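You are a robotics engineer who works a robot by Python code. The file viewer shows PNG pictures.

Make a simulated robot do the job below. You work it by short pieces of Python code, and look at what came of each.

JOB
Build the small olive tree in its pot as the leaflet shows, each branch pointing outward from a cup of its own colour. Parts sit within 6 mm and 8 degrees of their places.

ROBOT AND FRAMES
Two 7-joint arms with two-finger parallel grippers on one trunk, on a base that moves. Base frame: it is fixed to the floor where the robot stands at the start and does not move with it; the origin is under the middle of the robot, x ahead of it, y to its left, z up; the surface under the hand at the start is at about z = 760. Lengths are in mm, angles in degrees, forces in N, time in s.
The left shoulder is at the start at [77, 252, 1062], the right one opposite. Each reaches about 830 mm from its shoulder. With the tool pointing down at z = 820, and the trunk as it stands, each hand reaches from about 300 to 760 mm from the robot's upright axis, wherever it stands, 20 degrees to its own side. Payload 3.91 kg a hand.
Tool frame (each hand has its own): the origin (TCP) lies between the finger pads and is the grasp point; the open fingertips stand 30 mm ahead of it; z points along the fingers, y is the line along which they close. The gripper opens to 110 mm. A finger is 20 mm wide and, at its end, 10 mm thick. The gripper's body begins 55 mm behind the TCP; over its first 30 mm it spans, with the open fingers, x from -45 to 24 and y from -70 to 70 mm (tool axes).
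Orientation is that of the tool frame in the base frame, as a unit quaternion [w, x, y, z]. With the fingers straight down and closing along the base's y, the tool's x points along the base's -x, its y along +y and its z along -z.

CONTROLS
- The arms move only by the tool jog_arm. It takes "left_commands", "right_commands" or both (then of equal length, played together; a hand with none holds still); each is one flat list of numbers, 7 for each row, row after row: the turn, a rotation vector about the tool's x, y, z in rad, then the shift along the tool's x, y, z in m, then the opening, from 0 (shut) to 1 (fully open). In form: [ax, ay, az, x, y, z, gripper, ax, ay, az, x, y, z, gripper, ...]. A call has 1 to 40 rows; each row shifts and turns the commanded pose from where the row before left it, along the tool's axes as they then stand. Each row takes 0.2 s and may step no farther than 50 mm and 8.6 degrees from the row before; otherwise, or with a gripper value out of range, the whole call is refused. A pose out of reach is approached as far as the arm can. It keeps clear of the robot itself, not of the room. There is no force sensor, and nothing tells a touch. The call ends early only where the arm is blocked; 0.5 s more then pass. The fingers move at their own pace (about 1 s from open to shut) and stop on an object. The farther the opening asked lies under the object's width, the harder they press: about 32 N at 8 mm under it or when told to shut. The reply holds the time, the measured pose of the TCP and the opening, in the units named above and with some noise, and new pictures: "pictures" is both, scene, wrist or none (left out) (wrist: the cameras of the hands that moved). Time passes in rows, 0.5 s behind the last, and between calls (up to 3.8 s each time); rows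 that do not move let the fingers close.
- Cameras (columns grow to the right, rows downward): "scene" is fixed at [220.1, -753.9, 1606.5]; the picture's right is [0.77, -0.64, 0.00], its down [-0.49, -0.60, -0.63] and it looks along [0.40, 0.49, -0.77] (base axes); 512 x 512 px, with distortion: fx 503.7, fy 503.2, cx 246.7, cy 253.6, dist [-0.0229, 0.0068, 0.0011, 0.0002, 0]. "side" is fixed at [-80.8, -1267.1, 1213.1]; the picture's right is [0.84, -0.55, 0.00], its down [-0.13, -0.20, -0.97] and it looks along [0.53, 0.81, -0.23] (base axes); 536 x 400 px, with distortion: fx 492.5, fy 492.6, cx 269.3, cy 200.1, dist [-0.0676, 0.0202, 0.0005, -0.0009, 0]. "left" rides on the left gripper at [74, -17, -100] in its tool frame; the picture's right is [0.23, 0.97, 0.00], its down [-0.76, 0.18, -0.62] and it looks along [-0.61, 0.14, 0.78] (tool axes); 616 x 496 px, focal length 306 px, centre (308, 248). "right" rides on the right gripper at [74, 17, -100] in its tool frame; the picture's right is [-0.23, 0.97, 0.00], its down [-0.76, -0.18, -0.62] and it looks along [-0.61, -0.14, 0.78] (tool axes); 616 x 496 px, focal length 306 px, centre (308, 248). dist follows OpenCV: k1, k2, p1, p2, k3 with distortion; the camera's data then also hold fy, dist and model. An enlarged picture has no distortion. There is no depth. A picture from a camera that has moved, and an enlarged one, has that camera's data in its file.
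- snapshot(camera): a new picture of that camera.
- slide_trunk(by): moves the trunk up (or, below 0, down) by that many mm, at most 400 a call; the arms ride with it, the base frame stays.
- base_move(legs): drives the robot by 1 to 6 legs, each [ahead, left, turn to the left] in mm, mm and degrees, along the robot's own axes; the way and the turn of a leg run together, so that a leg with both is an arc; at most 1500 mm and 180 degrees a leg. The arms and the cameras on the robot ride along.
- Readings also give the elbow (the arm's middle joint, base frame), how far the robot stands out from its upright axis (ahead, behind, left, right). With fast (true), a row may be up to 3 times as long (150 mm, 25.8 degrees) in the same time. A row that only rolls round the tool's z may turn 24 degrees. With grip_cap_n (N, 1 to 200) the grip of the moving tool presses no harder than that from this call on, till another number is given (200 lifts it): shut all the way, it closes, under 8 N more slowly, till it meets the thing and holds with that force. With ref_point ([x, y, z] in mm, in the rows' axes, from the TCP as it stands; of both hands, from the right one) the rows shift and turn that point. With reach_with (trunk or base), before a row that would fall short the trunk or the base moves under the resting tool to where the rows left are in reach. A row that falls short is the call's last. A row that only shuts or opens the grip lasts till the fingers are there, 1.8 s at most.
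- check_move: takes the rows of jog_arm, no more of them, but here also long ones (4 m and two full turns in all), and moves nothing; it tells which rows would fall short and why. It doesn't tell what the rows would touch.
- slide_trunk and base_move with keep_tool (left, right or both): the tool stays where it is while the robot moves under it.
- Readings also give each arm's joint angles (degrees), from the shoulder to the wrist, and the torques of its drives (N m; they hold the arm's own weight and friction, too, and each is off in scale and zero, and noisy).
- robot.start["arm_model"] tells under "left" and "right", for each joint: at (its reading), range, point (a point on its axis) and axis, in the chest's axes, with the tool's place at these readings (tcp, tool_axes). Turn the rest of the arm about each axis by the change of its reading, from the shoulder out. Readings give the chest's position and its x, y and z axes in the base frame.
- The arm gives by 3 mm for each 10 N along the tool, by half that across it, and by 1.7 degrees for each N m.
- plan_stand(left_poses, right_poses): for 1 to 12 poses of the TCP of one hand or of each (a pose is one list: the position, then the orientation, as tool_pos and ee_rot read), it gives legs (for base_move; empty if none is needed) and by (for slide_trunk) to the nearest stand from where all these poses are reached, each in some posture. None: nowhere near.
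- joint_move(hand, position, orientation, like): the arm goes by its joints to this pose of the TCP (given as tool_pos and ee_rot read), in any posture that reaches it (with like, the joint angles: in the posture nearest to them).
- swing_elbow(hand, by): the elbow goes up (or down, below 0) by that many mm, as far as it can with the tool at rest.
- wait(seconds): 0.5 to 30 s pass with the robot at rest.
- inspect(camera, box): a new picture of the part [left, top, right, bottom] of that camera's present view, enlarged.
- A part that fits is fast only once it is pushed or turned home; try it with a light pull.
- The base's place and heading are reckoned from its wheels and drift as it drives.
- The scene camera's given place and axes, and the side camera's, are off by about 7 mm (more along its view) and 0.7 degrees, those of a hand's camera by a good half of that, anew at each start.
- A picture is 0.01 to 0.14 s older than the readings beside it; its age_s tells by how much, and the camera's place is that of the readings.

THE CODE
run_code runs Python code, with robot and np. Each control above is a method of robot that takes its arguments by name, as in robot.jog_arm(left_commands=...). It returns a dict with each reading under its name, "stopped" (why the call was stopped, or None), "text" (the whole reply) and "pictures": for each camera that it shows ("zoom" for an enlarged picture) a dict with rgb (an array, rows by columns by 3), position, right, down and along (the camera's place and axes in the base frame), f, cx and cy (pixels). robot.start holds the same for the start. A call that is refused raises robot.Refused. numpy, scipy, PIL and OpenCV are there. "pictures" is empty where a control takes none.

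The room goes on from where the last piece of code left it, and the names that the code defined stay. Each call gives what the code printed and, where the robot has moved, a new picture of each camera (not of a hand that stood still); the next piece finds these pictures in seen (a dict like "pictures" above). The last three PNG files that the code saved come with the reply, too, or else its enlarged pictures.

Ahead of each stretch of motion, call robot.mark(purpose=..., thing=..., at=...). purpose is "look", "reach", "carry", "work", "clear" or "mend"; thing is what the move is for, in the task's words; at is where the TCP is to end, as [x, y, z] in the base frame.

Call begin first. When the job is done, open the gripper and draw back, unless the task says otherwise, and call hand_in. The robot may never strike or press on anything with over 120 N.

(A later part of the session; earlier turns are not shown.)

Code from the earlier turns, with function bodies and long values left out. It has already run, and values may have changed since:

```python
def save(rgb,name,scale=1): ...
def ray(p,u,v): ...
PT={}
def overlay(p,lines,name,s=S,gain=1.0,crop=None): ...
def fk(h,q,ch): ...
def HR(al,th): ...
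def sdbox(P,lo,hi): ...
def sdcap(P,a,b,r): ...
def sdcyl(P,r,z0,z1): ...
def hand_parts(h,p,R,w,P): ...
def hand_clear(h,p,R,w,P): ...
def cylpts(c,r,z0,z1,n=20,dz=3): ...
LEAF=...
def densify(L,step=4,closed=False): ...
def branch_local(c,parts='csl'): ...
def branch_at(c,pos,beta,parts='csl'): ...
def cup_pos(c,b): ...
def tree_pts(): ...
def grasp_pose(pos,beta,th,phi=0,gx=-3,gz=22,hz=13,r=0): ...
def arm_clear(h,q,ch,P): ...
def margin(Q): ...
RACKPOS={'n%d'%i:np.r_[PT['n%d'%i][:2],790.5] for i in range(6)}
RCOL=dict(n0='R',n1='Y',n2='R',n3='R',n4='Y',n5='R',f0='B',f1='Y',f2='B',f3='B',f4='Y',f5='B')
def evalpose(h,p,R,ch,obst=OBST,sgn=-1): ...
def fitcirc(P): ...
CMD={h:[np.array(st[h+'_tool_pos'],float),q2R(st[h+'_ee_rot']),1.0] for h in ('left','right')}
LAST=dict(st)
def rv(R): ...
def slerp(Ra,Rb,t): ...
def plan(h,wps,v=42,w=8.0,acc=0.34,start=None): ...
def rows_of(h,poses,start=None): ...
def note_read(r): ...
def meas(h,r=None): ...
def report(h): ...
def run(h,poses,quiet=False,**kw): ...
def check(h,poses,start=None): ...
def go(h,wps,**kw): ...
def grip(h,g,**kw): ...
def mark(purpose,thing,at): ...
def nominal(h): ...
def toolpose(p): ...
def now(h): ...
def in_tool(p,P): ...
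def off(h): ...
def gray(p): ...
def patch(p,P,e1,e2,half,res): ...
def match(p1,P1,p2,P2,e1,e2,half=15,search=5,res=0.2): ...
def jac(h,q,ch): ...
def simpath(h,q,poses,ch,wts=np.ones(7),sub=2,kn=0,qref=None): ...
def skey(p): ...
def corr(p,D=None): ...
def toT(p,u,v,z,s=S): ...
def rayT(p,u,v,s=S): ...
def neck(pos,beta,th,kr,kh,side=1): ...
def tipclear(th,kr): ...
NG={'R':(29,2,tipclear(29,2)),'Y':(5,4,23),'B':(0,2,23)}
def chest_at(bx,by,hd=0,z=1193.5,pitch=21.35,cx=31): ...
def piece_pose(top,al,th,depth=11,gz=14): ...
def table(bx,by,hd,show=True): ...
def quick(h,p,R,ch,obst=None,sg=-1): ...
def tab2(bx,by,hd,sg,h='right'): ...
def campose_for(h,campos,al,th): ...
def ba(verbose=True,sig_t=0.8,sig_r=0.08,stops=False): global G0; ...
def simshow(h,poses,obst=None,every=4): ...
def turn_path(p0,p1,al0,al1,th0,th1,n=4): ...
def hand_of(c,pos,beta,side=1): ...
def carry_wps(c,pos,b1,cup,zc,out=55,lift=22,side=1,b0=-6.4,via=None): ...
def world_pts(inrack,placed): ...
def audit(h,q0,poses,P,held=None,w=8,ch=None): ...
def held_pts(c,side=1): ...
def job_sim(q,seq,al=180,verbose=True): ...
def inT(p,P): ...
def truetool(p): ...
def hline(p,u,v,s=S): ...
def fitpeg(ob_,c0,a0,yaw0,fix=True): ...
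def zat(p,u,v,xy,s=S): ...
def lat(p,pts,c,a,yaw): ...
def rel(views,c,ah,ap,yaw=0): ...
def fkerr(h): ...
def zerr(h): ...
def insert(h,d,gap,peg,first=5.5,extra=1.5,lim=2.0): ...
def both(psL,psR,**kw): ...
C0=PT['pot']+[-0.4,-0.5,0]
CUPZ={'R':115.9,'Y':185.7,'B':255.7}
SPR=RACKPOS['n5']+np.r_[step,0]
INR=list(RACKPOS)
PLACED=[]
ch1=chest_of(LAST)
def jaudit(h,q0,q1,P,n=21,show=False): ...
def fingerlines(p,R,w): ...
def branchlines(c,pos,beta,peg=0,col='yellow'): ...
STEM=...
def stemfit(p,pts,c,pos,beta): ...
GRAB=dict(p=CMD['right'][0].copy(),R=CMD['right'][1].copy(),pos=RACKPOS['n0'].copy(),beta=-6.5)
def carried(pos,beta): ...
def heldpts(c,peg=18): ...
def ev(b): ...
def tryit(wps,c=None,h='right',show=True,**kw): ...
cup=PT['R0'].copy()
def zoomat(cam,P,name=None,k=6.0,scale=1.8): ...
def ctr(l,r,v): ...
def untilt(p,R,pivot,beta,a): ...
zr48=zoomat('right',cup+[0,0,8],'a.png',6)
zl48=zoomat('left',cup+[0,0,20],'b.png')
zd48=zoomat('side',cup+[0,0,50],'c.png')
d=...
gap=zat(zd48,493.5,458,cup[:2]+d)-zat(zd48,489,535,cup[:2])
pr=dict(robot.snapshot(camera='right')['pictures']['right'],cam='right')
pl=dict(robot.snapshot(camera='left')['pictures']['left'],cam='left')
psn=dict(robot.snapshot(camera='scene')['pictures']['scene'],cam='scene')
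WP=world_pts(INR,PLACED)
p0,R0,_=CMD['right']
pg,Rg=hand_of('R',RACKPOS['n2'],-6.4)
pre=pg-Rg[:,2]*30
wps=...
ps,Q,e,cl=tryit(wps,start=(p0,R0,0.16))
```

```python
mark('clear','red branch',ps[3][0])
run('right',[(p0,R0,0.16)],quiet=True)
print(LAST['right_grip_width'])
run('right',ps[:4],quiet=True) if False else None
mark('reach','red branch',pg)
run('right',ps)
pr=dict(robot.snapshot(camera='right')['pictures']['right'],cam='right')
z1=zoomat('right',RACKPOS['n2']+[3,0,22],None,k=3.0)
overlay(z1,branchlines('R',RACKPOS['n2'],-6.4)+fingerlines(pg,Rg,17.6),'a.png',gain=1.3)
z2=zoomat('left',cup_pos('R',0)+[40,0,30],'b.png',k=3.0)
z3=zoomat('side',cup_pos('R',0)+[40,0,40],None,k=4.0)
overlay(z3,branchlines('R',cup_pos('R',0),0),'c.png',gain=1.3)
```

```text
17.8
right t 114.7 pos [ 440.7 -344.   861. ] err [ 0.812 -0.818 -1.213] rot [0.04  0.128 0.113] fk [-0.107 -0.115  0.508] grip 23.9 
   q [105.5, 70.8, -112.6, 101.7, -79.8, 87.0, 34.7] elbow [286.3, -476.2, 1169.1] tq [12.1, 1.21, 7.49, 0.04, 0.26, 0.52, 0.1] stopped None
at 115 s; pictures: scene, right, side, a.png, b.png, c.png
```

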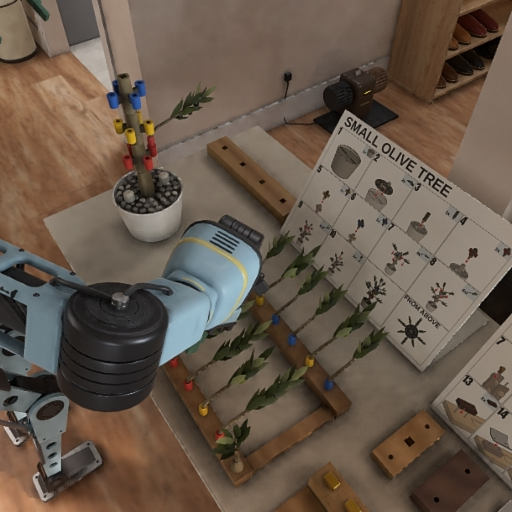

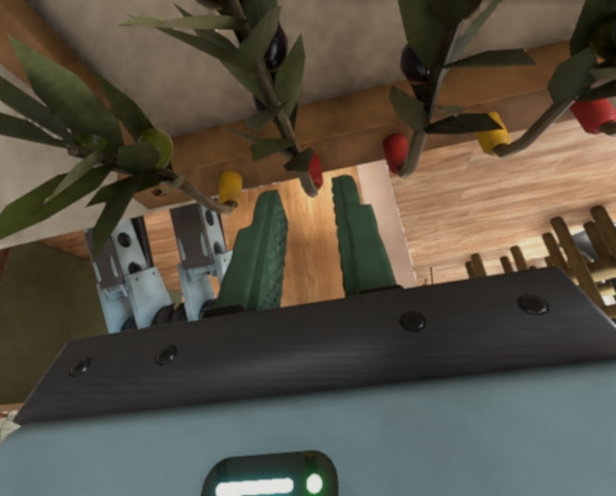

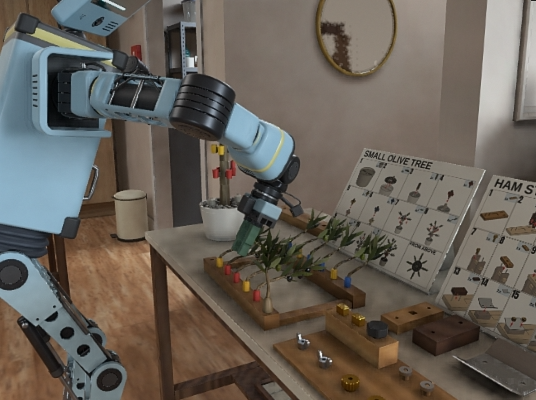

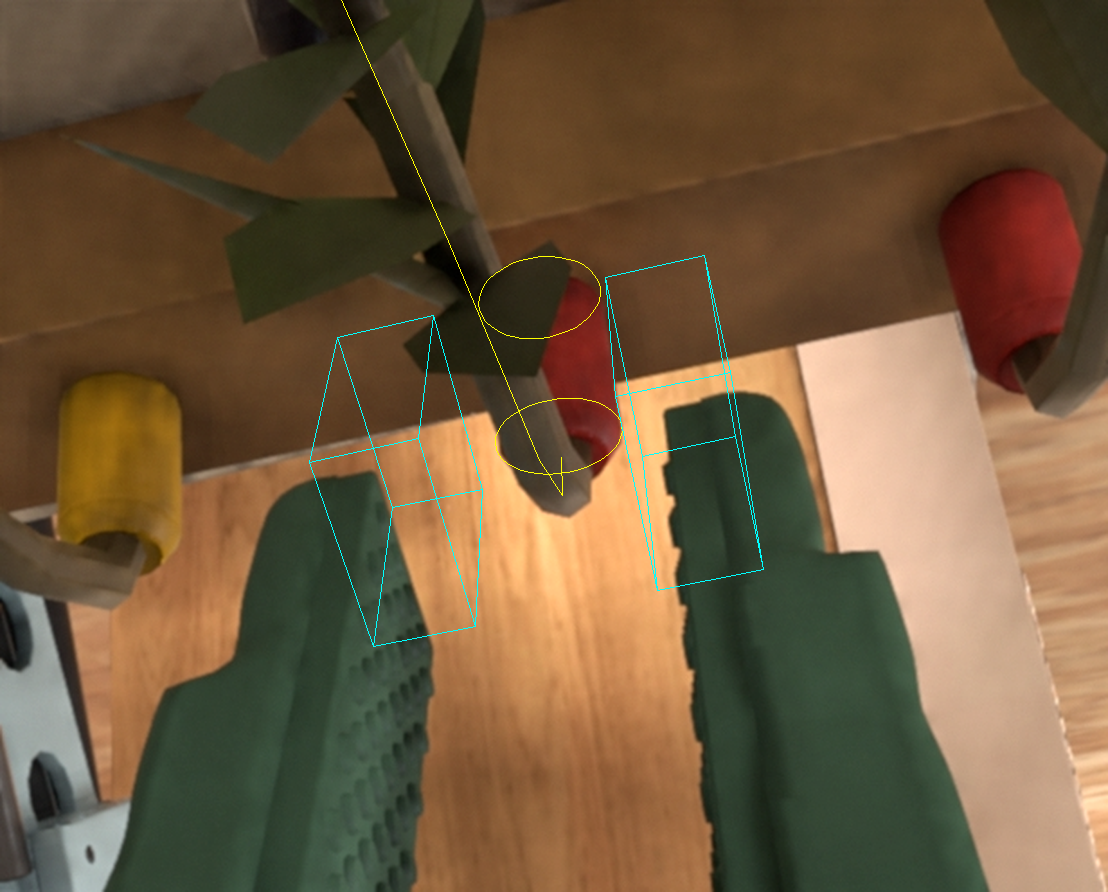

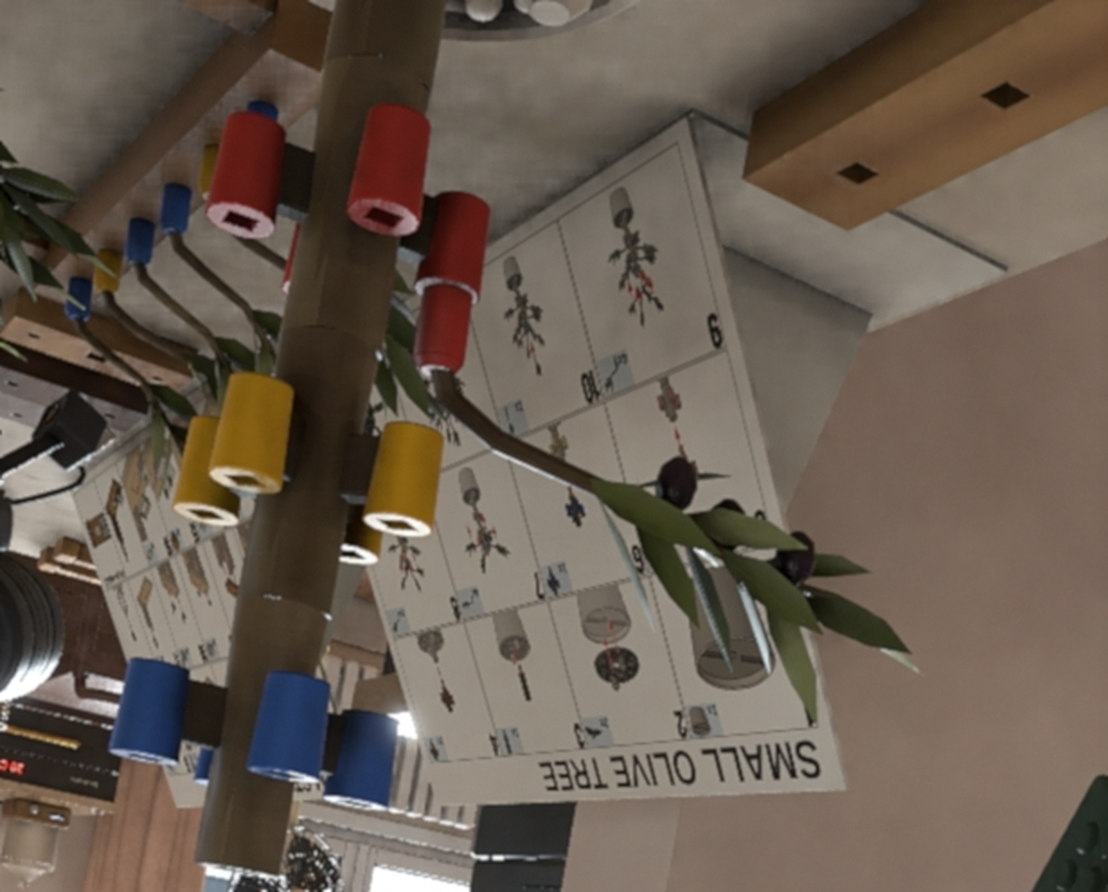

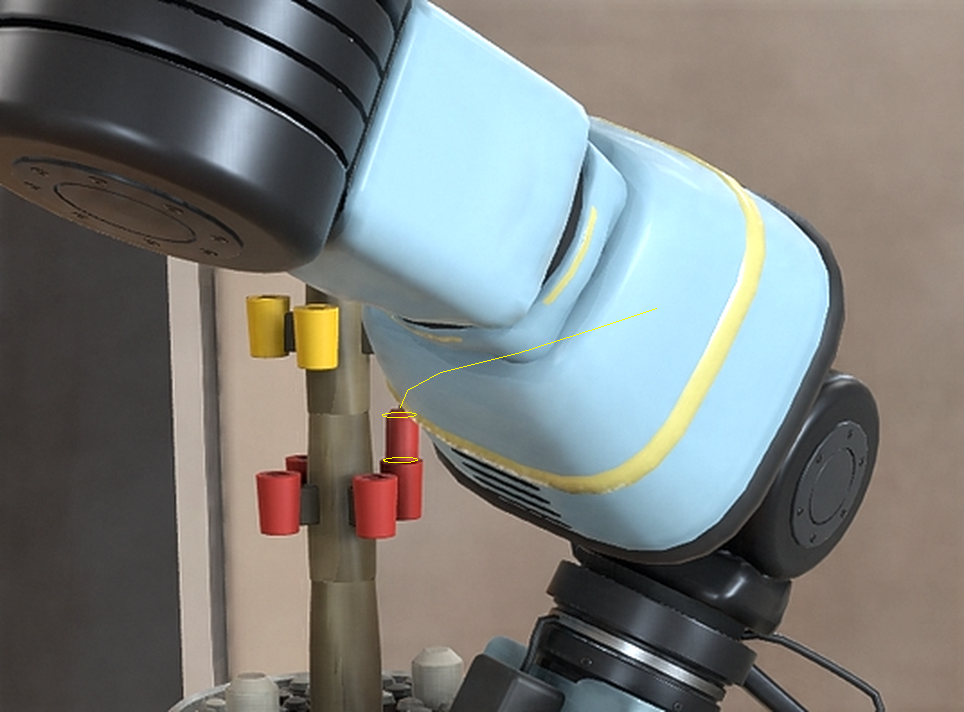

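```python
def setgrab(n,p,R,beta=-6.5):
    global GRAB,WP
    GRAB=dict(p=np.array(p,float).copy(),R=R.copy(),pos=RACKPOS[n].copy(),beta=beta)
    WP=world_pts([x for x in INR if x!=n],PLACED)
def held_at(pos,beta,tilt=0):
    d=carried(pos,beta)
    if tilt: 
        p,R=untilt(d['p'],d['R'],np.array(pos,float),beta,tilt); d=dict(p=p,R=R)
    return d
pg2=pg+[0,0,0.4]
setgrab('n2',pg2,Rg)
pos=RACKPOS['n2']; cup=cup_pos('R',180); print(cup,PT['R180'])
def wp180(cup):
    return [dict(p=pg2+[0,0,26],b=0,v=18),
     dict(held_at(pos+[0,5,110],0),b=45),
     dict(held_at([425,-240,985],60),b=80),
     dict(held_at([450,-120,1000],125),b=80),
     dict(held_at(cup+[-45,-6,30],176,1.5),b=25),
     dict(held_at(cup+[-20,0,24],180,1.5),b=10,v=25),
     dict(held_at(cup+[-2,0,23.5],180,1.5),v=14)]
wps=wp180(cup)
ps=[(pg2,Rg,0.0)]+plan('right',wps,start=(pg2,Rg,0.0))
Q,e,cl=audit('right',LAST['right_joint angles'],ps,WP,heldpts('R'),w=5.5)
print(len(ps),e.max(0)); print(cl.round(0).T.astype(int))
for i in range(0,len(Q),3): print(i,Q[i].round(0),fk('right',Q[i],ch1)[2][3].round(0))
print(Q[-1].round(0),ps[-1][0])
check('right',ps)
print({k:LAST[k] for k in LAST if k not in ('pictures','text')})
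```

```text
[544.203   2.967 965.606] [544.297   3.124 965.627]
31 [0. 0.]
[[ 10  14  28  44  69  83  91  95 101 109 117 108  88  76  72  68  73  84  87  86  85  75  65  60  59  54  49  45  25  11   5]
 [ 82  89 105 127 148 168 172 173 158 144 130 114 100  91  88  85  86  90  95 101 109 115 120 123 124 123 121 118 101  92  87]
 [ 12  12  12   8  27  46  58  71  87  97 103  96  79  70  72  79  91 106 115 118 118 115  98  80  64  52  42  34  14   6   7]]
0 [ 103.   71. -114.  103.  -82.   83.   35.] [ 285. -479. 1161.]
3 [ 108.   74. -112.  107.  -80.   90.   36.] [ 271. -486. 1175.]
6 [ 116.   72. -108.  116.  -78.  102.   33.] [ 284. -481. 1195.]
9 [ 119.   63. -106.  123.  -79.  108.   25.] [ 327. -458. 1210.]
12 [ 121.   54. -103.  129.  -80.  111.   16.] [ 370. -425. 1226.]
15 [ 123.   45. -101.  134.  -83.  111.    5.] [ 405. -388. 1240.]
18 [123.  37. -99. 138. -88. 111.  -8.] [ 431. -350. 1249.]
21 [123.  31. -97. 140. -95. 108. -24.] [ 447. -319. 1255.]
24 [ 123.   27.  -96.  139. -103.  102.  -45.] [ 456. -299. 1255.]
27 [ 122.   27.  -96.  136. -109.   93.  -67.] [ 457. -298. 1252.]
30 [ 121.   28.  -98.  129. -111.   88.  -77.] [ 457. -302. 1245.]
[ 121.   28.  -98.  129. -111.   88.  -77.] [ 518.143    2.923 1036.427]
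every row is in reach
{'stopped': None, 't': 114.7, 'left_tool_pos': [506.6, 311.9, 1147.0], 'left_ee_rot': [0.35, 0.547, 0.712, -0.266], 'left_grip_width': 107.6, 'left_joint angles': [108.4, 79.7, -73.6, 125.5, 124.8, -56.2, -34.2], 'left_joint torques': [6.77, 0.17, 5.15, 0.06, 0.53, 0.84, -0.31], 'left_elbow': [239.1, 651.9, 1196.7], 'right_tool_pos': [440.7, -344.0, 861.0], 'right_ee_rot': [-0.014, 0.966, -0.053, -0.251], 'right_grip_width': 23.9, 'right_joint angles': [105.5, 70.8, -112.6, 101.7, -79.8, 87.0, 34.7], 'right_joint torques': [12.1, 1.21, 7.49, 0.04, 0.26, 0.52, 0.1], 'right_elbow': [286.3, -476.2, 1169.1], 'trunk travel left (down, up)': [-450.0, 65.0], 'robot x, y, heading': [104.3, 78.9, -0.0], 'stands out': [488.0, 280.0, 644.0, 628.0], 'chest position': [133.1, 78.7, 1199.8], 'chest axes': [[0.9358, 0.0016, -0.3524], [-0.0017, 1.0, 0.0], [0.3524, 0.0006, 0.9358]], 'arm_model': {'left': {'at': [130.54, 10.94, -64.91, 96.54, 102.2, -115.17, 90.24], 'range': [[-66.0, 170.0], [-23.0, 147.0], [-147.0, 147.0], [2.0, 144.0], [-164.0, 164.0], [-115.0, 115.0], [-172.0, 172.0]], 'point': [[20.0, 182.0, 0.0], [20.0, 252.0, 0.0], [94.5, 270.9, 63.7], [264.0, 288.5, 225.4], [263.2, 202.1, 281.1], [215.3, 13.1, 356.0], [244.7, 13.1, 309.5]], 'axis': [[0.0, -1.0, 0.0], [-0.65, 0.0, 0.7599], [-0.7461, -0.1897, -0.6382], [0.6498, -0.4164, -0.6359], [0.2291, 0.905, -0.3585], [-0.8457, 0.0027, -0.5337], [-0.5337, 0.0002, 0.8457]], 'slides': [False, False, False, False, False, False, False], 'tcp': [316.7, 13.0, 195.4], 'tool_axes': [[-0.8457, -0.0015, -0.5337], [-0.0012, 1.0, -0.0009], [0.5337, -0.0002, -0.8457]]}, 'right': {'at': [26.67, 129.19, 36.42, 112.22, 136.88, -96.48, 40.11], 'range': [[-66.0, 170.0], [-23.0, 147.0], [-147.0, 147.0], [2.0, 144.0], [-164.0,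 164.0], [-115.0, 115.0], [-172.0, 172.0]], 'point': [[20.0, -182.0, 0.0], [20.0, -252.0, 0.0], [-8.3, -329.4, 56.4], [-59.0, -498.7, 211.1], [-3.9, -453.0, 284.8], [117.6, -319.2, 389.6], [147.0, -319.2, 343.1]], 'axis': [[0.0, -1.0, 0.0], [-0.8936, 0.0, -0.4489], [-0.2836, -0.7751, 0.5646], [-0.8105, 0.5085, 0.2909], [0.5817, 0.6404, 0.5015], [0.5446, -0.7646, 0.3446], [0.5346, -0.0001, -0.8451]], 'slides': [False, False, False, False, False, False, False], 'tcp': [219.2, -319.3, 229.0], 'tool_axes': [[-0.8451, -0.0003, -0.5346], [-0.0002, 1.0, -0.0002], [0.5346, -0.0001, -0.8451]]}}, "left joints allow a turn about the tool's z of": [140.0, -210.0], 'stopped in leg 1': "the robot was blocked (the scanner: something stands in the base's way); the commanded pose is now the measured one", "right joints allow a turn about the tool's z of": [140.0, -200.0]}
at 115 s; pictures: scene, side
```

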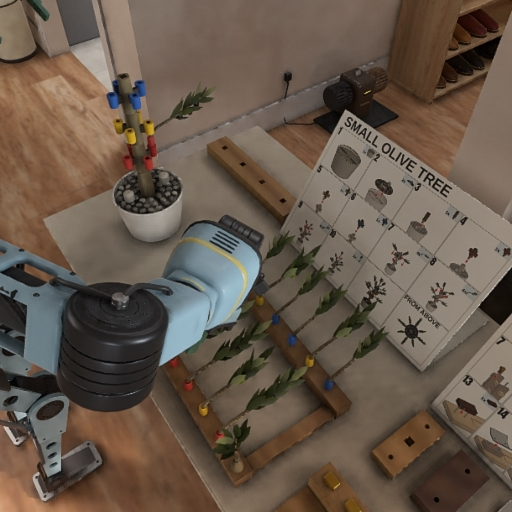

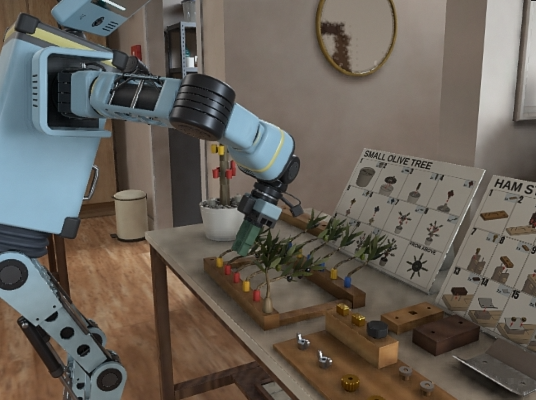

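```python
psd=dict(seen['side'],cam='side')
for uv in ((97,180),(92,150),(85,225),(108,100)):
    o,d=ray(corr(psd),*uv); print([ (o+d*(y-o[1])/d[1]).round(0) for y in (-60,0,79)])
mark('reach','red branch',pg2)
go('right',[dict(p=pg2,R=Rg,g=0.16)],v=18)
run('right',[(pg2,Rg,0.0)])
z1=zoomat('right',RACKPOS['n2']+[3,0,15],'a.png',k=3.0)
z2=zoomat('side',RACKPOS['n2']+[10,0,25],'b.png',k=6.0)
```

```text
[array([194., -60., 984.]), array([208.,   0., 973.]), array([226.,  79., 958.])]
[array([ 189.,  -60., 1058.]), array([ 202.,    0., 1050.]), array([ 219.,   79., 1040.])]
[array([156., -60., 876.]), array([168.,   0., 860.]), array([183.,  79., 838.])]
[array([ 236.,  -60., 1174.]), array([ 251.,    0., 1172.]), array([ 272.,   79., 1170.])]
right t 115.9 pos [ 425.9 -343.7  835.8] err [ 0.466 -2.139 -0.574] rot [0.038 0.1   0.119] fk [-0.466 -0.541 -0.56 ] grip 18.2 
   q [102.1, 70.9, -113.6, 102.2, -81.7, 83.0, 35.0] elbow [284.6, -476.7, 1158.5] tq [11.35, 2.45, 7.18, 0.53, 0.21, 0.46, 0.11] stopped None
right t 116.5 pos [ 425.9 -343.7  835.9] err [ 0.466 -2.139 -0.474] rot [0.038 0.1   0.119] fk [-0.744 -0.044 -0.47 ] grip 6.0 
   q [102.1, 70.9, -113.6, 102.3, -81.7, 83.0, 35.0] elbow [284.6, -476.7, 1158.5] tq [11.41, 2.02, 7.04, 0.13, 0.26, 0.56, 0.1] stopped None
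at 117 s; pictures: scene, right, side, a.png, b.png
```

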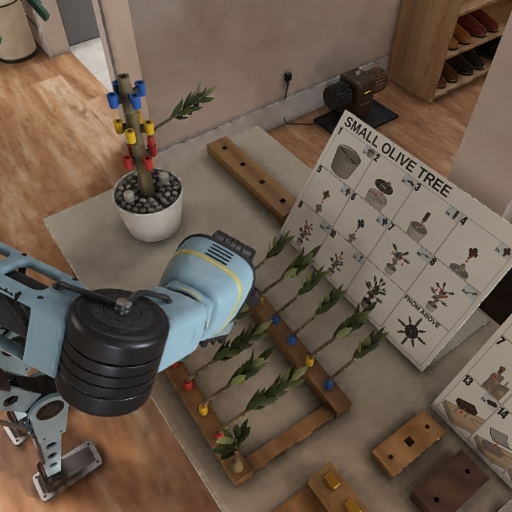

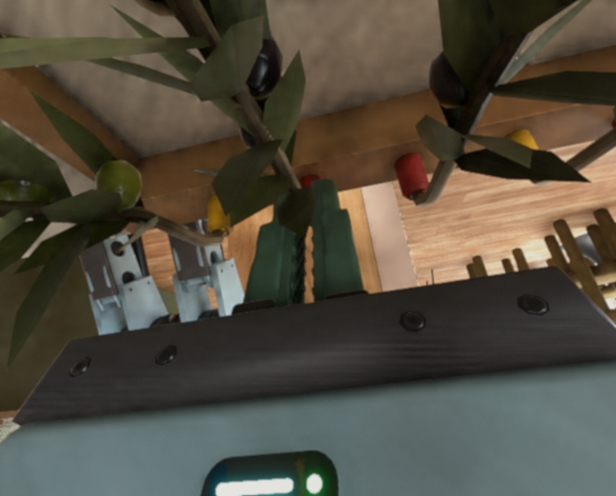

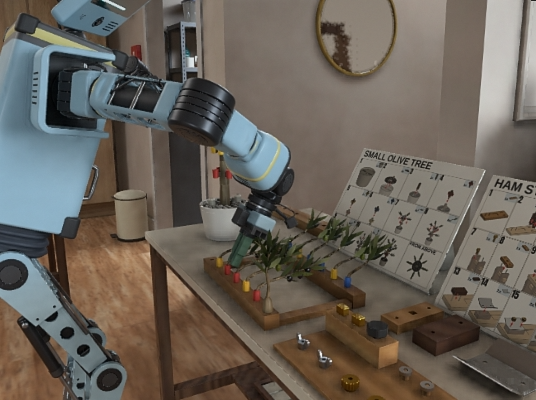

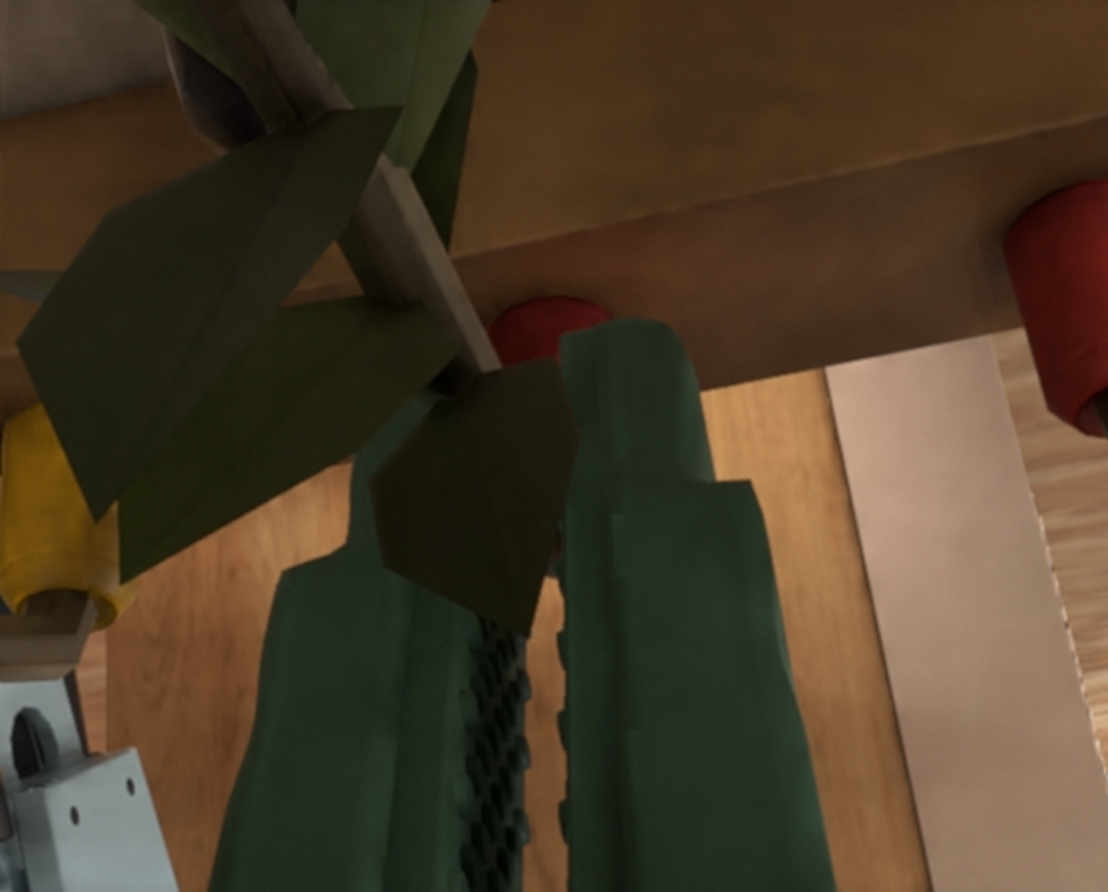

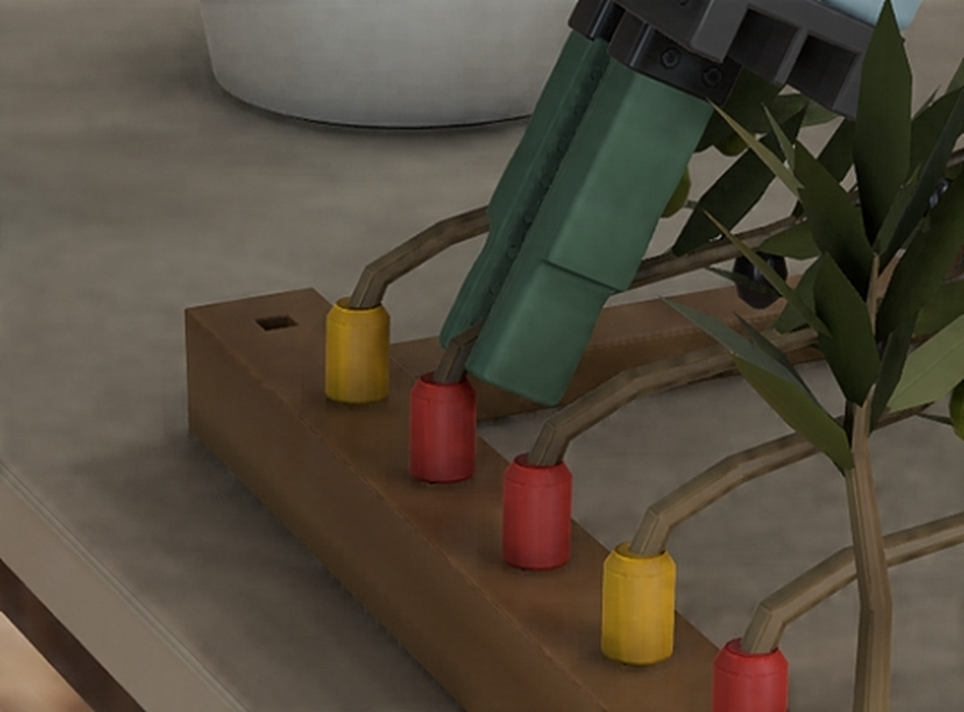

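```python
INR.remove('n2'); setgrab('n2',CMD['right'][0],CMD['right'][1])
wps=[dict(p=pg2+[0,0,26],b=0,v=18),
     dict(held_at(pos+[0,0,75],-6.5),b=30),
     dict(held_at(pos+[4,25,140],12),b=45),
     dict(held_at([425,-240,985],62),b=80),
     dict(held_at([455,-120,1000],125),b=80),
     dict(held_at(cup+[-42,-6,30],176,1.5),b=25),
     dict(held_at(cup+[-20,0,24],180,1.5),b=10,v=25),
     dict(held_at(cup+[-2,0,24],180,1.5),v=14)]
ps,Q,e,cl=tryit(wps,'R')
t=check('right',ps)
if 'every row' in t and cl[:,1].min()>25:
    mark('carry','red branch',ps[-1][0])
    run('right',ps)
    zr=zoomat('right',cup+[0,0,8],'a.png'); zl=zoomat('left',cup+[0,0,12],'b.png'); zs=zoomat('side',cup+[0,0,15],'c.png')
```

```text
30 rows; err [0. 0.] end q [ 121.   28.  -97.  129. -111.   88.  -77.] elbow [ 457. -302. 1243.] min margin 3.0
[[ 14  28  46  67  81  95 101 107 113 120 110  89  77  74  69  72  81  85  83  82  73  62  56  55  51  47  44  25  11   5]
 [ 89 105 125 144 165 173 174 161 147 134 118 102  93  89  86  86  89  93  99 105 111 116 119 121 121 119 117 101  92  87]
 [ 12  12  12  26  44  67  81  93 100 106  98  80  70  72  78  89 103 112 115 115 114  96  78  62  49  39  33  14   6   7]]
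every row is in reach
right t 123.0 pos [ 517.9    2.3 1035.7] err [-0.243 -0.623 -1.227] rot [ 0.416 -0.044  0.12 ] fk [-0.199 -0.994 -0.277] grip 6.0 
   q [130.4, 26.6, -106.2, 129.6, -108.5, 79.4, -74.2] elbow [449.1, -294.0, 1287.2] tq [14.97, 0.57, 7.46, -1.97, -0.51, 0.3, 0.07] stopped None
at 123 s; pictures: scene, right, side, a.png, b.png, c.png
```

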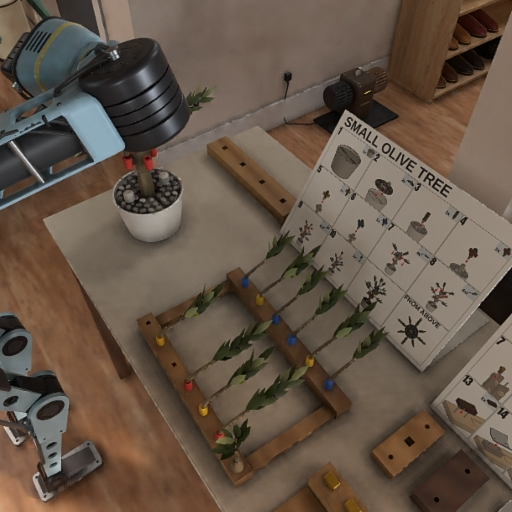

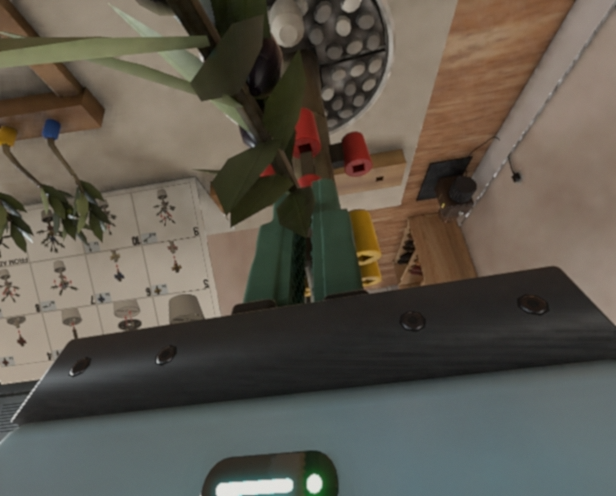

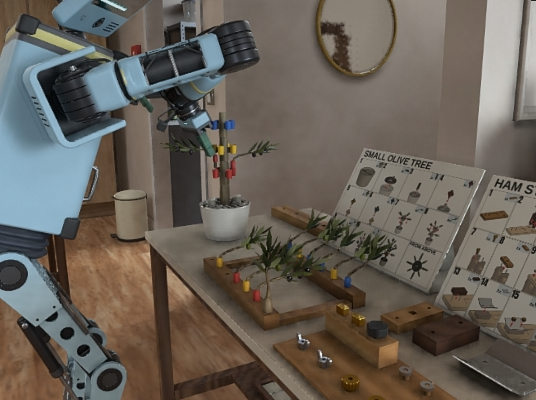

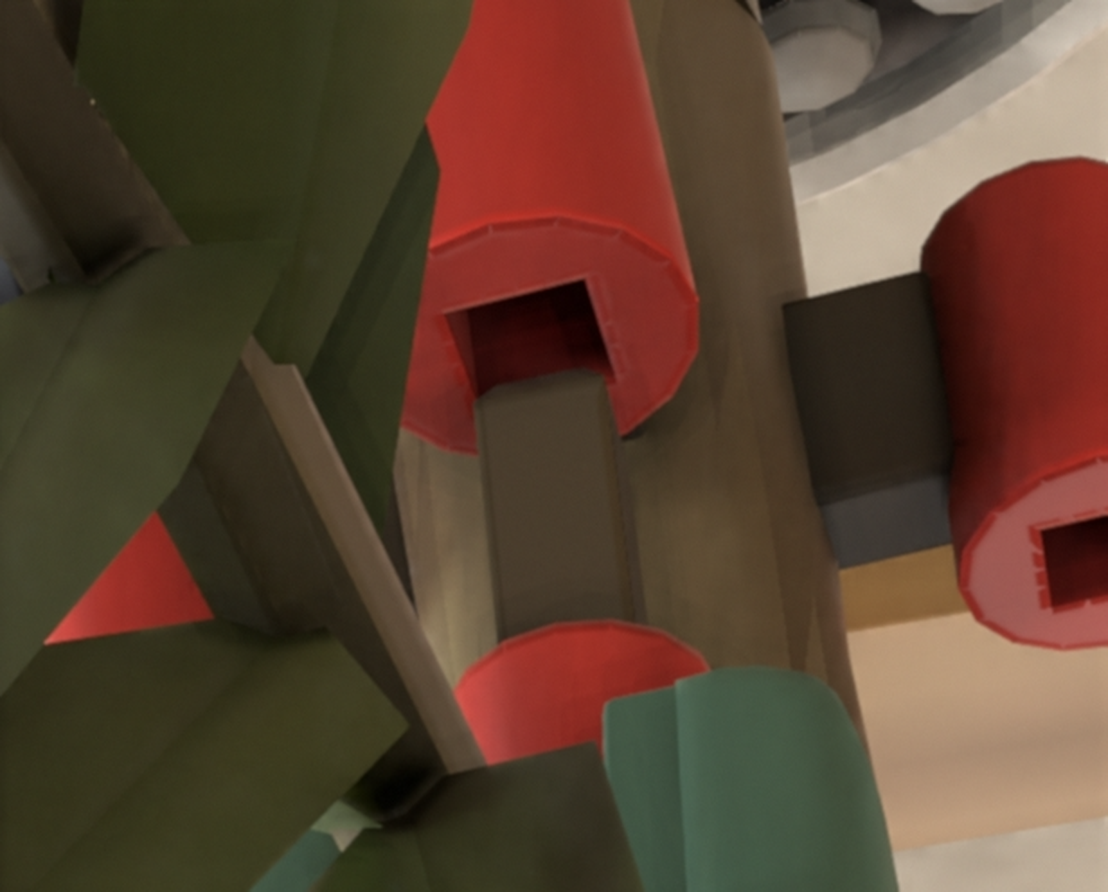

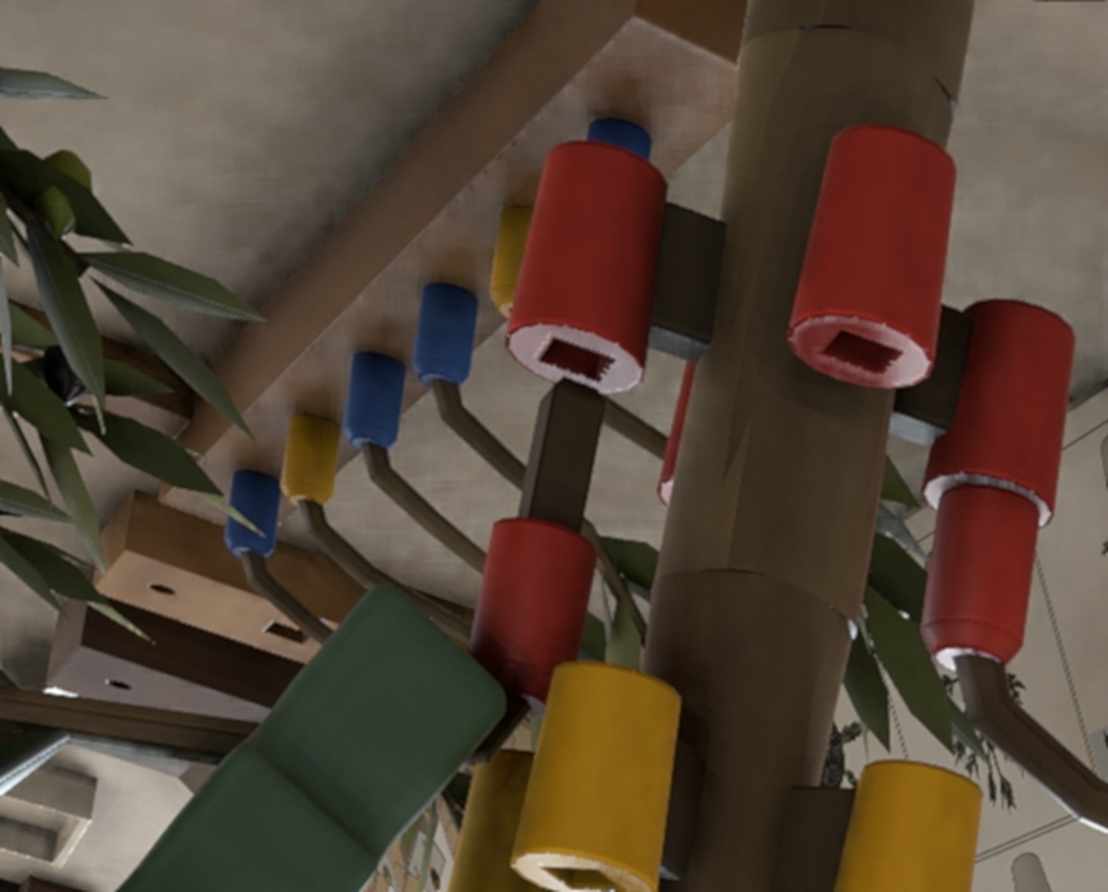

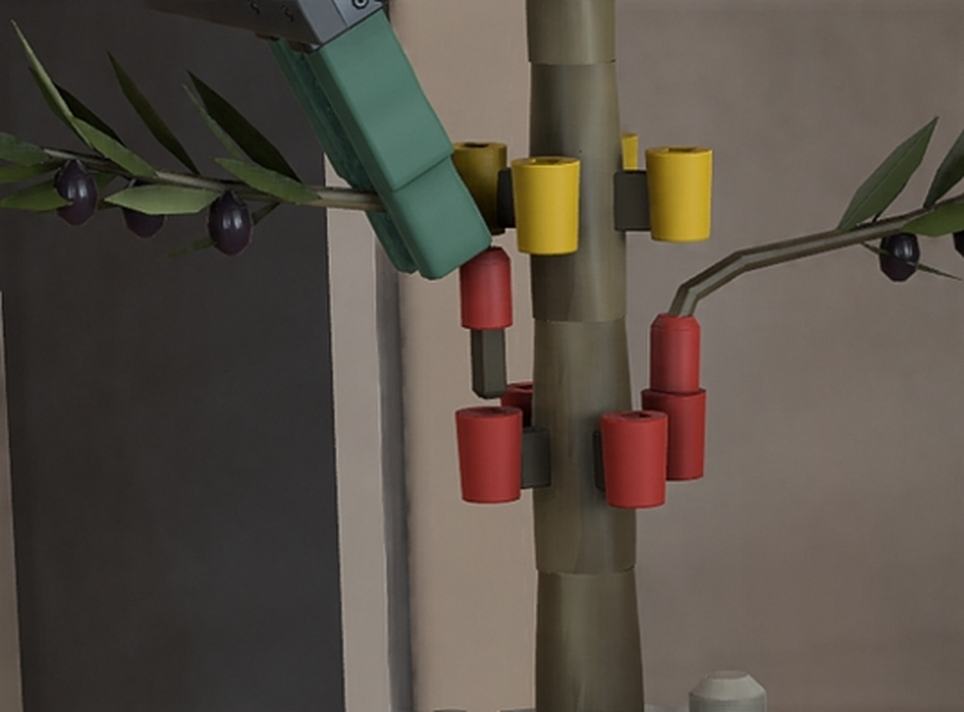

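```python
d=rel([(zr,[(443,313,(-1,-1)),(586,279,(-1,1))],[(478,410,(-1,-1)),(606,385,(-1,1))],2),
       (zl,[(553,336,(-1,1)),(613,357,(1,1)),(598,381,(1,-1)),(540,360,(-1,-1))],[(540,404,(-1,-1)),(558,388,(-1,1)),(605,402,(1,1))],1.5),
       (zs,ctr(455,522,413),ctr(472,506,385),1)],cup,3.55,3.15,0)
print(zat(zs,488,411,cup[:2]),zat(zs,487,326,cup[:2]),zat(zs,489,396,cup[:2]))
```

```text
right n [0.12 0.99] hole [-0.92 -0.34] peg [-0.19  0.25]
left n [0.98 0.21] hole [0.14 0.98 1.21 0.5 ] peg [0.99 1.56 1.46]
side n [-0.9   0.44] hole [-0.91] peg [-1.29]
peg - hole [0.57 0.58] res [-0.04  0.08  0.12]
965.7125479387172 989.0454769322632 969.8347995229094
at 123 s; pictures: none, as the robot has not moved
```

```python
mark('carry','red branch',CMD['right'][0]+[-d[0],-d[1],-23.6])
ok=insert('right',d*0.9,23.3,19.5,first=4.5,extra=0.3,lim=1.6)
zr=zoomat('right',cup+[0,0,8],'a.png'); zl=zoomat('left',cup+[0,0,12],'b.png'); zs=zoomat('side',cup+[0,0,15],'c.png')
```

```text
right t 124.1 pos [ 517.6    0.9 1028.3] err [-0.029 -1.502 -0.327] rot [ 0.416 -0.044  0.12 ] fk [ 0.417 -1.062  0.701] grip 6.0 
   q [129.6, 26.5, -106.9, 129.7, -109.8, 79.2, -73.7] elbow [450.7, -293.5, 1283.5] tq [14.73, 0.65, 7.58, -1.66, -0.44, 0.22, 0.04] stopped None
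lag 0.96
right t 125.4 pos [ 517.6    2.6 1012.2] err [-0.029  0.198 -1.127] rot [ 0.304 -0.044  0.093] fk [-0.147 -0.243  0.619] grip 6.0 
   q [127.8, 26.0, -108.2, 129.7, -112.4, 78.8, -72.5] elbow [457.1, -297.0, 1275.0] tq [14.67, -0.11, 7.32, -1.33, -0.29, 0.23, 0.09] stopped None
lag at seat 0.7
at 125 s; pictures: scene, right, side, a.png, b.png, c.png
```

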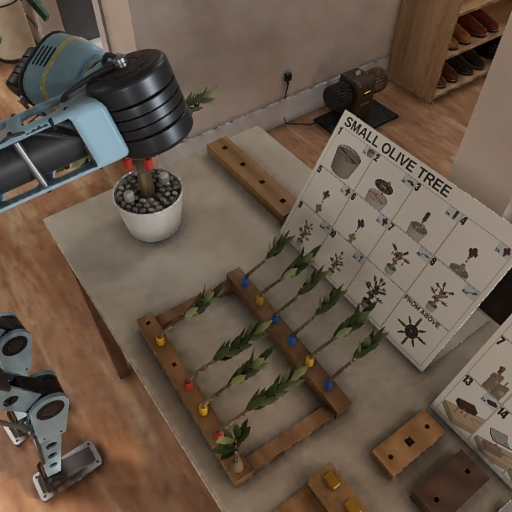

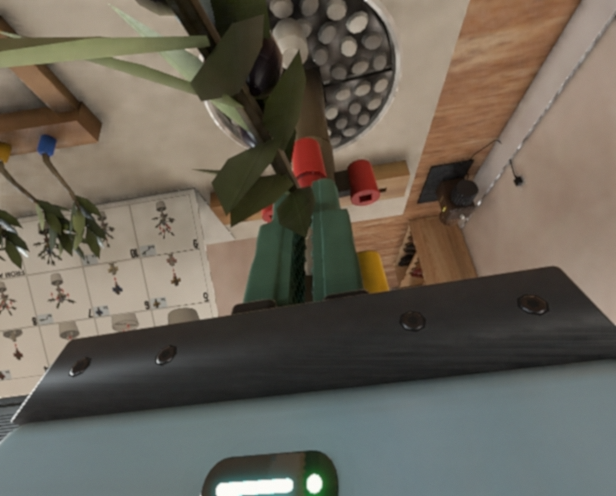

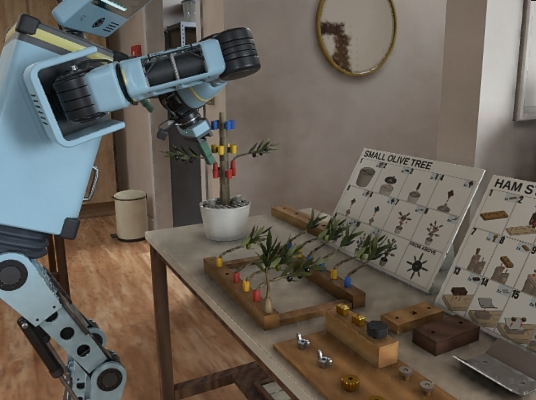

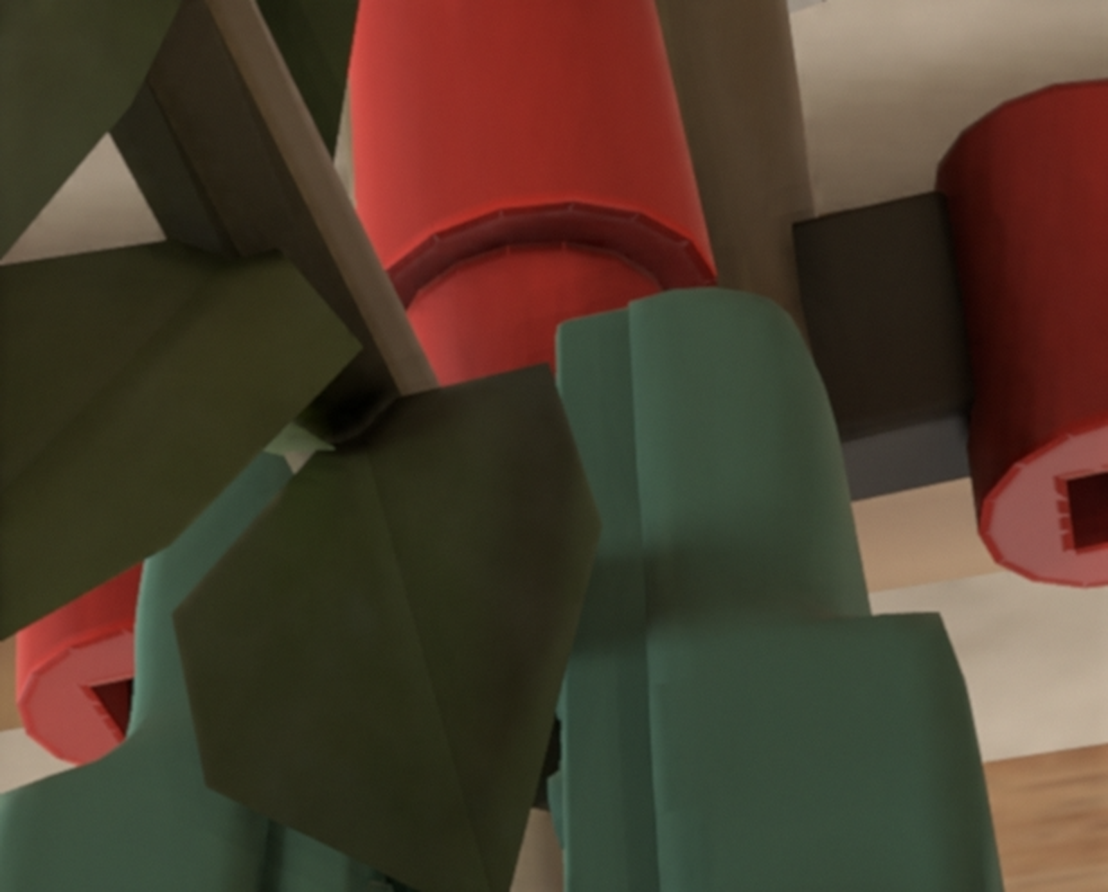

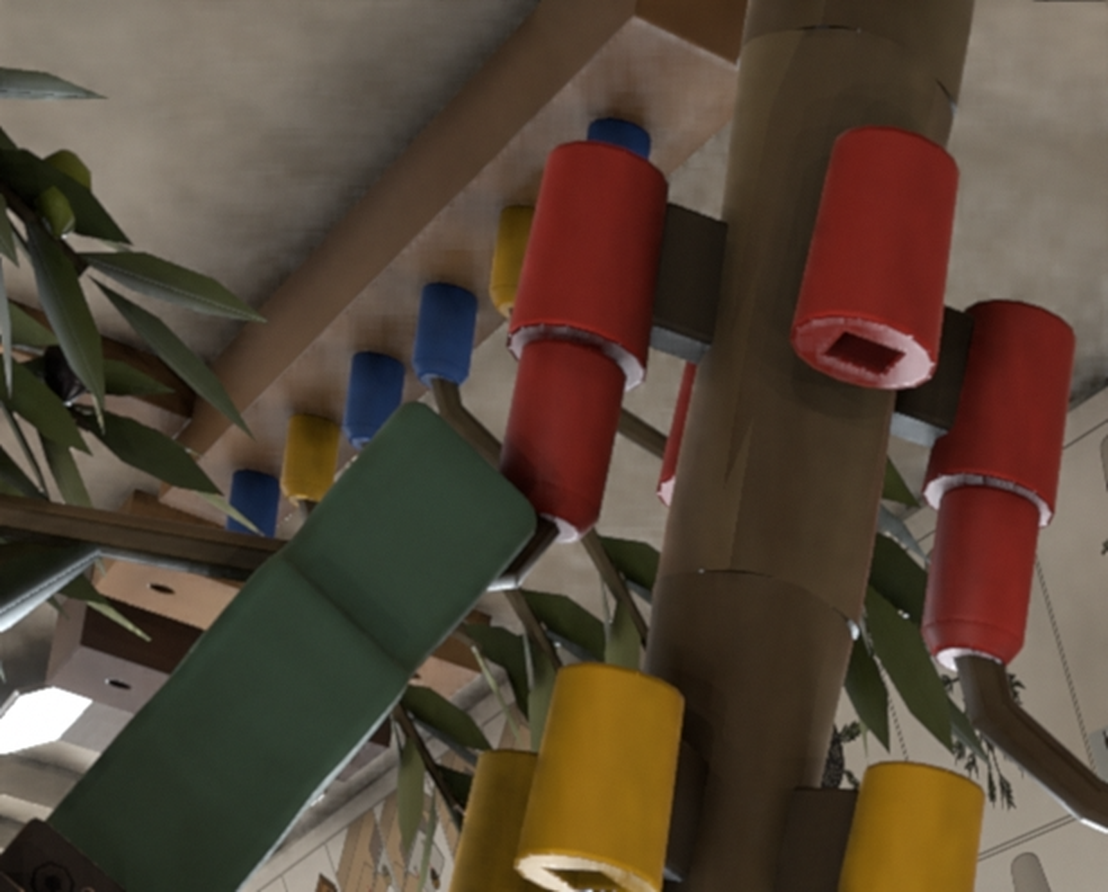

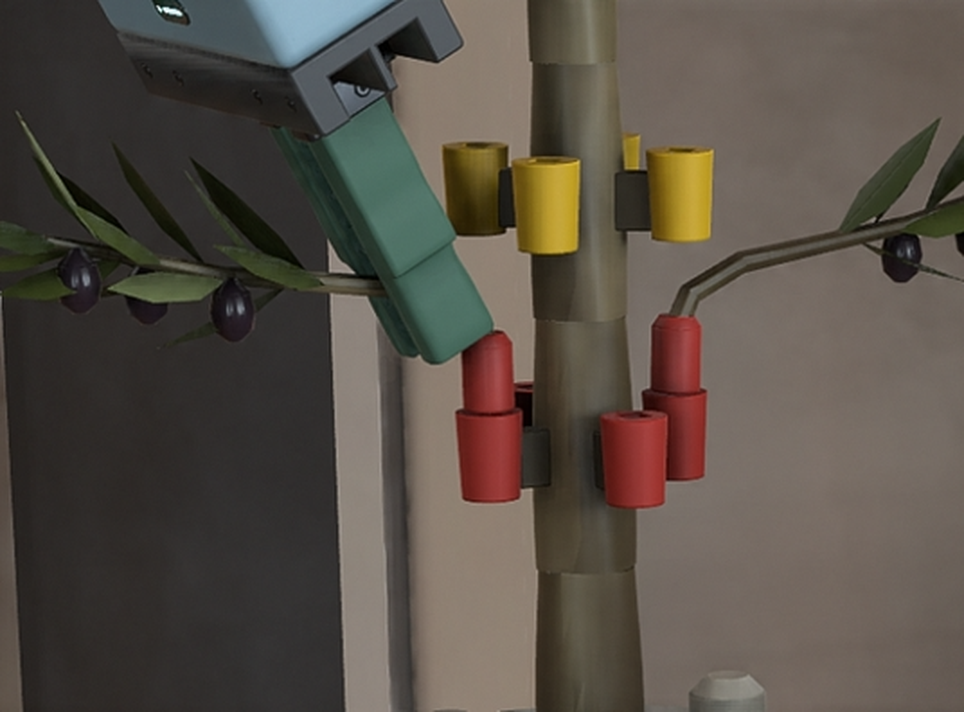

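```python
PLACED.append(('R',180))
def boxpts(lo,hi,n=12):
    ax=[np.linspace(a,b,max(2,int((b-a)/n)+1)) for a,b in zip(lo,hi)]; return np.stack(np.meshgrid(*ax),-1).reshape(-1,3)
def lefthand():
    p,R,g=CMD['left']; L=np.r_[boxpts((-10,55,-55),(10,70,30)),boxpts((-10,-70,-55),(10,-55,30)),boxpts((-45,-70,-102),(24,70,-55),20),boxpts((55,-40,-130),(97,0,-92),20),boxpts((-40,-40,-230),(40,40,-102),30)]
    return L@R.T+p
_wp0=world_pts
def world_pts(inrack,placed): return np.r_[_wp0(inrack,placed),lefthand()]
WP=world_pts(INR,PLACED)
p0,R0,_=CMD['right']
pg,Rg=hand_of('R',RACKPOS['n3'],-6.4); pre=pg-Rg[:,2]*30
wps=[dict(p=p0-R0[:,2]*22+[0,0,4],g=0.16,b=12,v=20),
     dict(p=p0+[-32,-30,66],R=HR(172,27),g=0.18,b=30,v=35),
     dict(p=np.array([470,-140,1075.]),R=HR(118,27),g=0.22,b=80),
     dict(p=np.array([462,-270,1030.]),R=HR(52,28),g=0.22,b=80),
     dict(p=pg-Rg[:,2]*90+[0,0,20],R=HR(-2,29),b=40),
     dict(p=pre,R=Rg,v=30)]
ps,Q,e,cl=tryit(wps,start=(p0,R0,0.16))
check('right',ps)
# preview of carry to R90
G0=GRAB; setgrab('n3',pg+[0,0,.4],Rg); pos=RACKPOS['n3']; cup=cup_pos('R',90)
def wp90():
    return [dict(p=GRAB['p']+[0,0,26],b=0,v=18),
     dict(held_at(pos+[0,0,75],-6.5),b=30),
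     dict(held_at(pos+[4,25,140],2),b=45),
     dict(held_at([440,-200,1070],50),b=80),
     dict(held_at([485,-40,1120],75),b=50),
     dict(held_at([520,75,1100],80),b=40),
     dict(held_at(cup+[-4,48,42],88,1.5),b=25),
     dict(held_at(cup+[0,20,24],90,1.5),b=10,v=25),
     dict(held_at(cup+[0,2,24],90,1.5),v=14)]
ps2=[(GRAB['p'],Rg,0.0)]+plan('right',wp90(),start=(GRAB['p'],Rg,0.0))
Q2,e2,cl2=audit('right',Q[-1],ps2,WP,heldpts('R'),w=5.5)
print(len(ps2),e2.max(0)); print(cl2.round(0).T.astype(int)); print(Q2[::3].round(0),Q2[-1].round(0))
GRAB=G0; WP=world_pts(INR,PLACED)
```

```text
30 rows; err [0. 0.] end q [ 119.   73. -130.   97.  -77.   84.   26.] elbow [ 275. -485. 1190.] min margin 8.0
[[  5   8  19  34  40  49  56  63  68  75  80  81  74  72  74  75  86 104 117 107 100  95  87  79  65  51  37  28  14  12]
 [ 76  93 115 134 137 135 132 128 123 118 114 109 107 108 111 114 121 130 138 147 161 179 200 195 179 163 144 125 105  99]
 [ 99  99  99  99  99  99  99  99  99  99  99  99  99  99  99  99  99  99  99  99  99  99  99  99  99  99  99  99  99  99]]
every row is in reach
26 [0. 0.]
[[ 10  14  28  44  68  95 113 124 135 153 131  96  72  55  56  69  54  34  42  45  40  48  41  24  12   6]
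 [ 70  76  92 113 135 164 190 205 188 169 156 144 130 123 125 136 151 150 148 114  91  83  66  54  49  48]
 [ 13  12  12  12  32  73  88 103 119 135 110  68  37  22  15  30  43  36  33  46  40  40  35  16   7   7]]
[[ 116.   73. -131.   98.  -79.   80.   26.]
 [ 122.   77. -129.  102.  -79.   88.   28.]
 [ 133.   76. -123.  113.  -75.  103.   30.]
 [ 137.   62. -117.  120.  -68.  107.   28.]
 [ 140.   43. -109.  118.  -61.  109.   20.]
 [ 140.   22. -102.  106.  -58.  111.   12.]
 [ 137.    2.  -99.   85.  -61.  113.    2.]
 [ 129.   -8. -105.   72.  -73.  107.  -11.]
 [ 126.   -2. -108.   79.  -77.  102.  -14.]] [ 126.   -1. -108.   80.  -77.  102.  -14.]
at 125 s; pictures: scene, side
```

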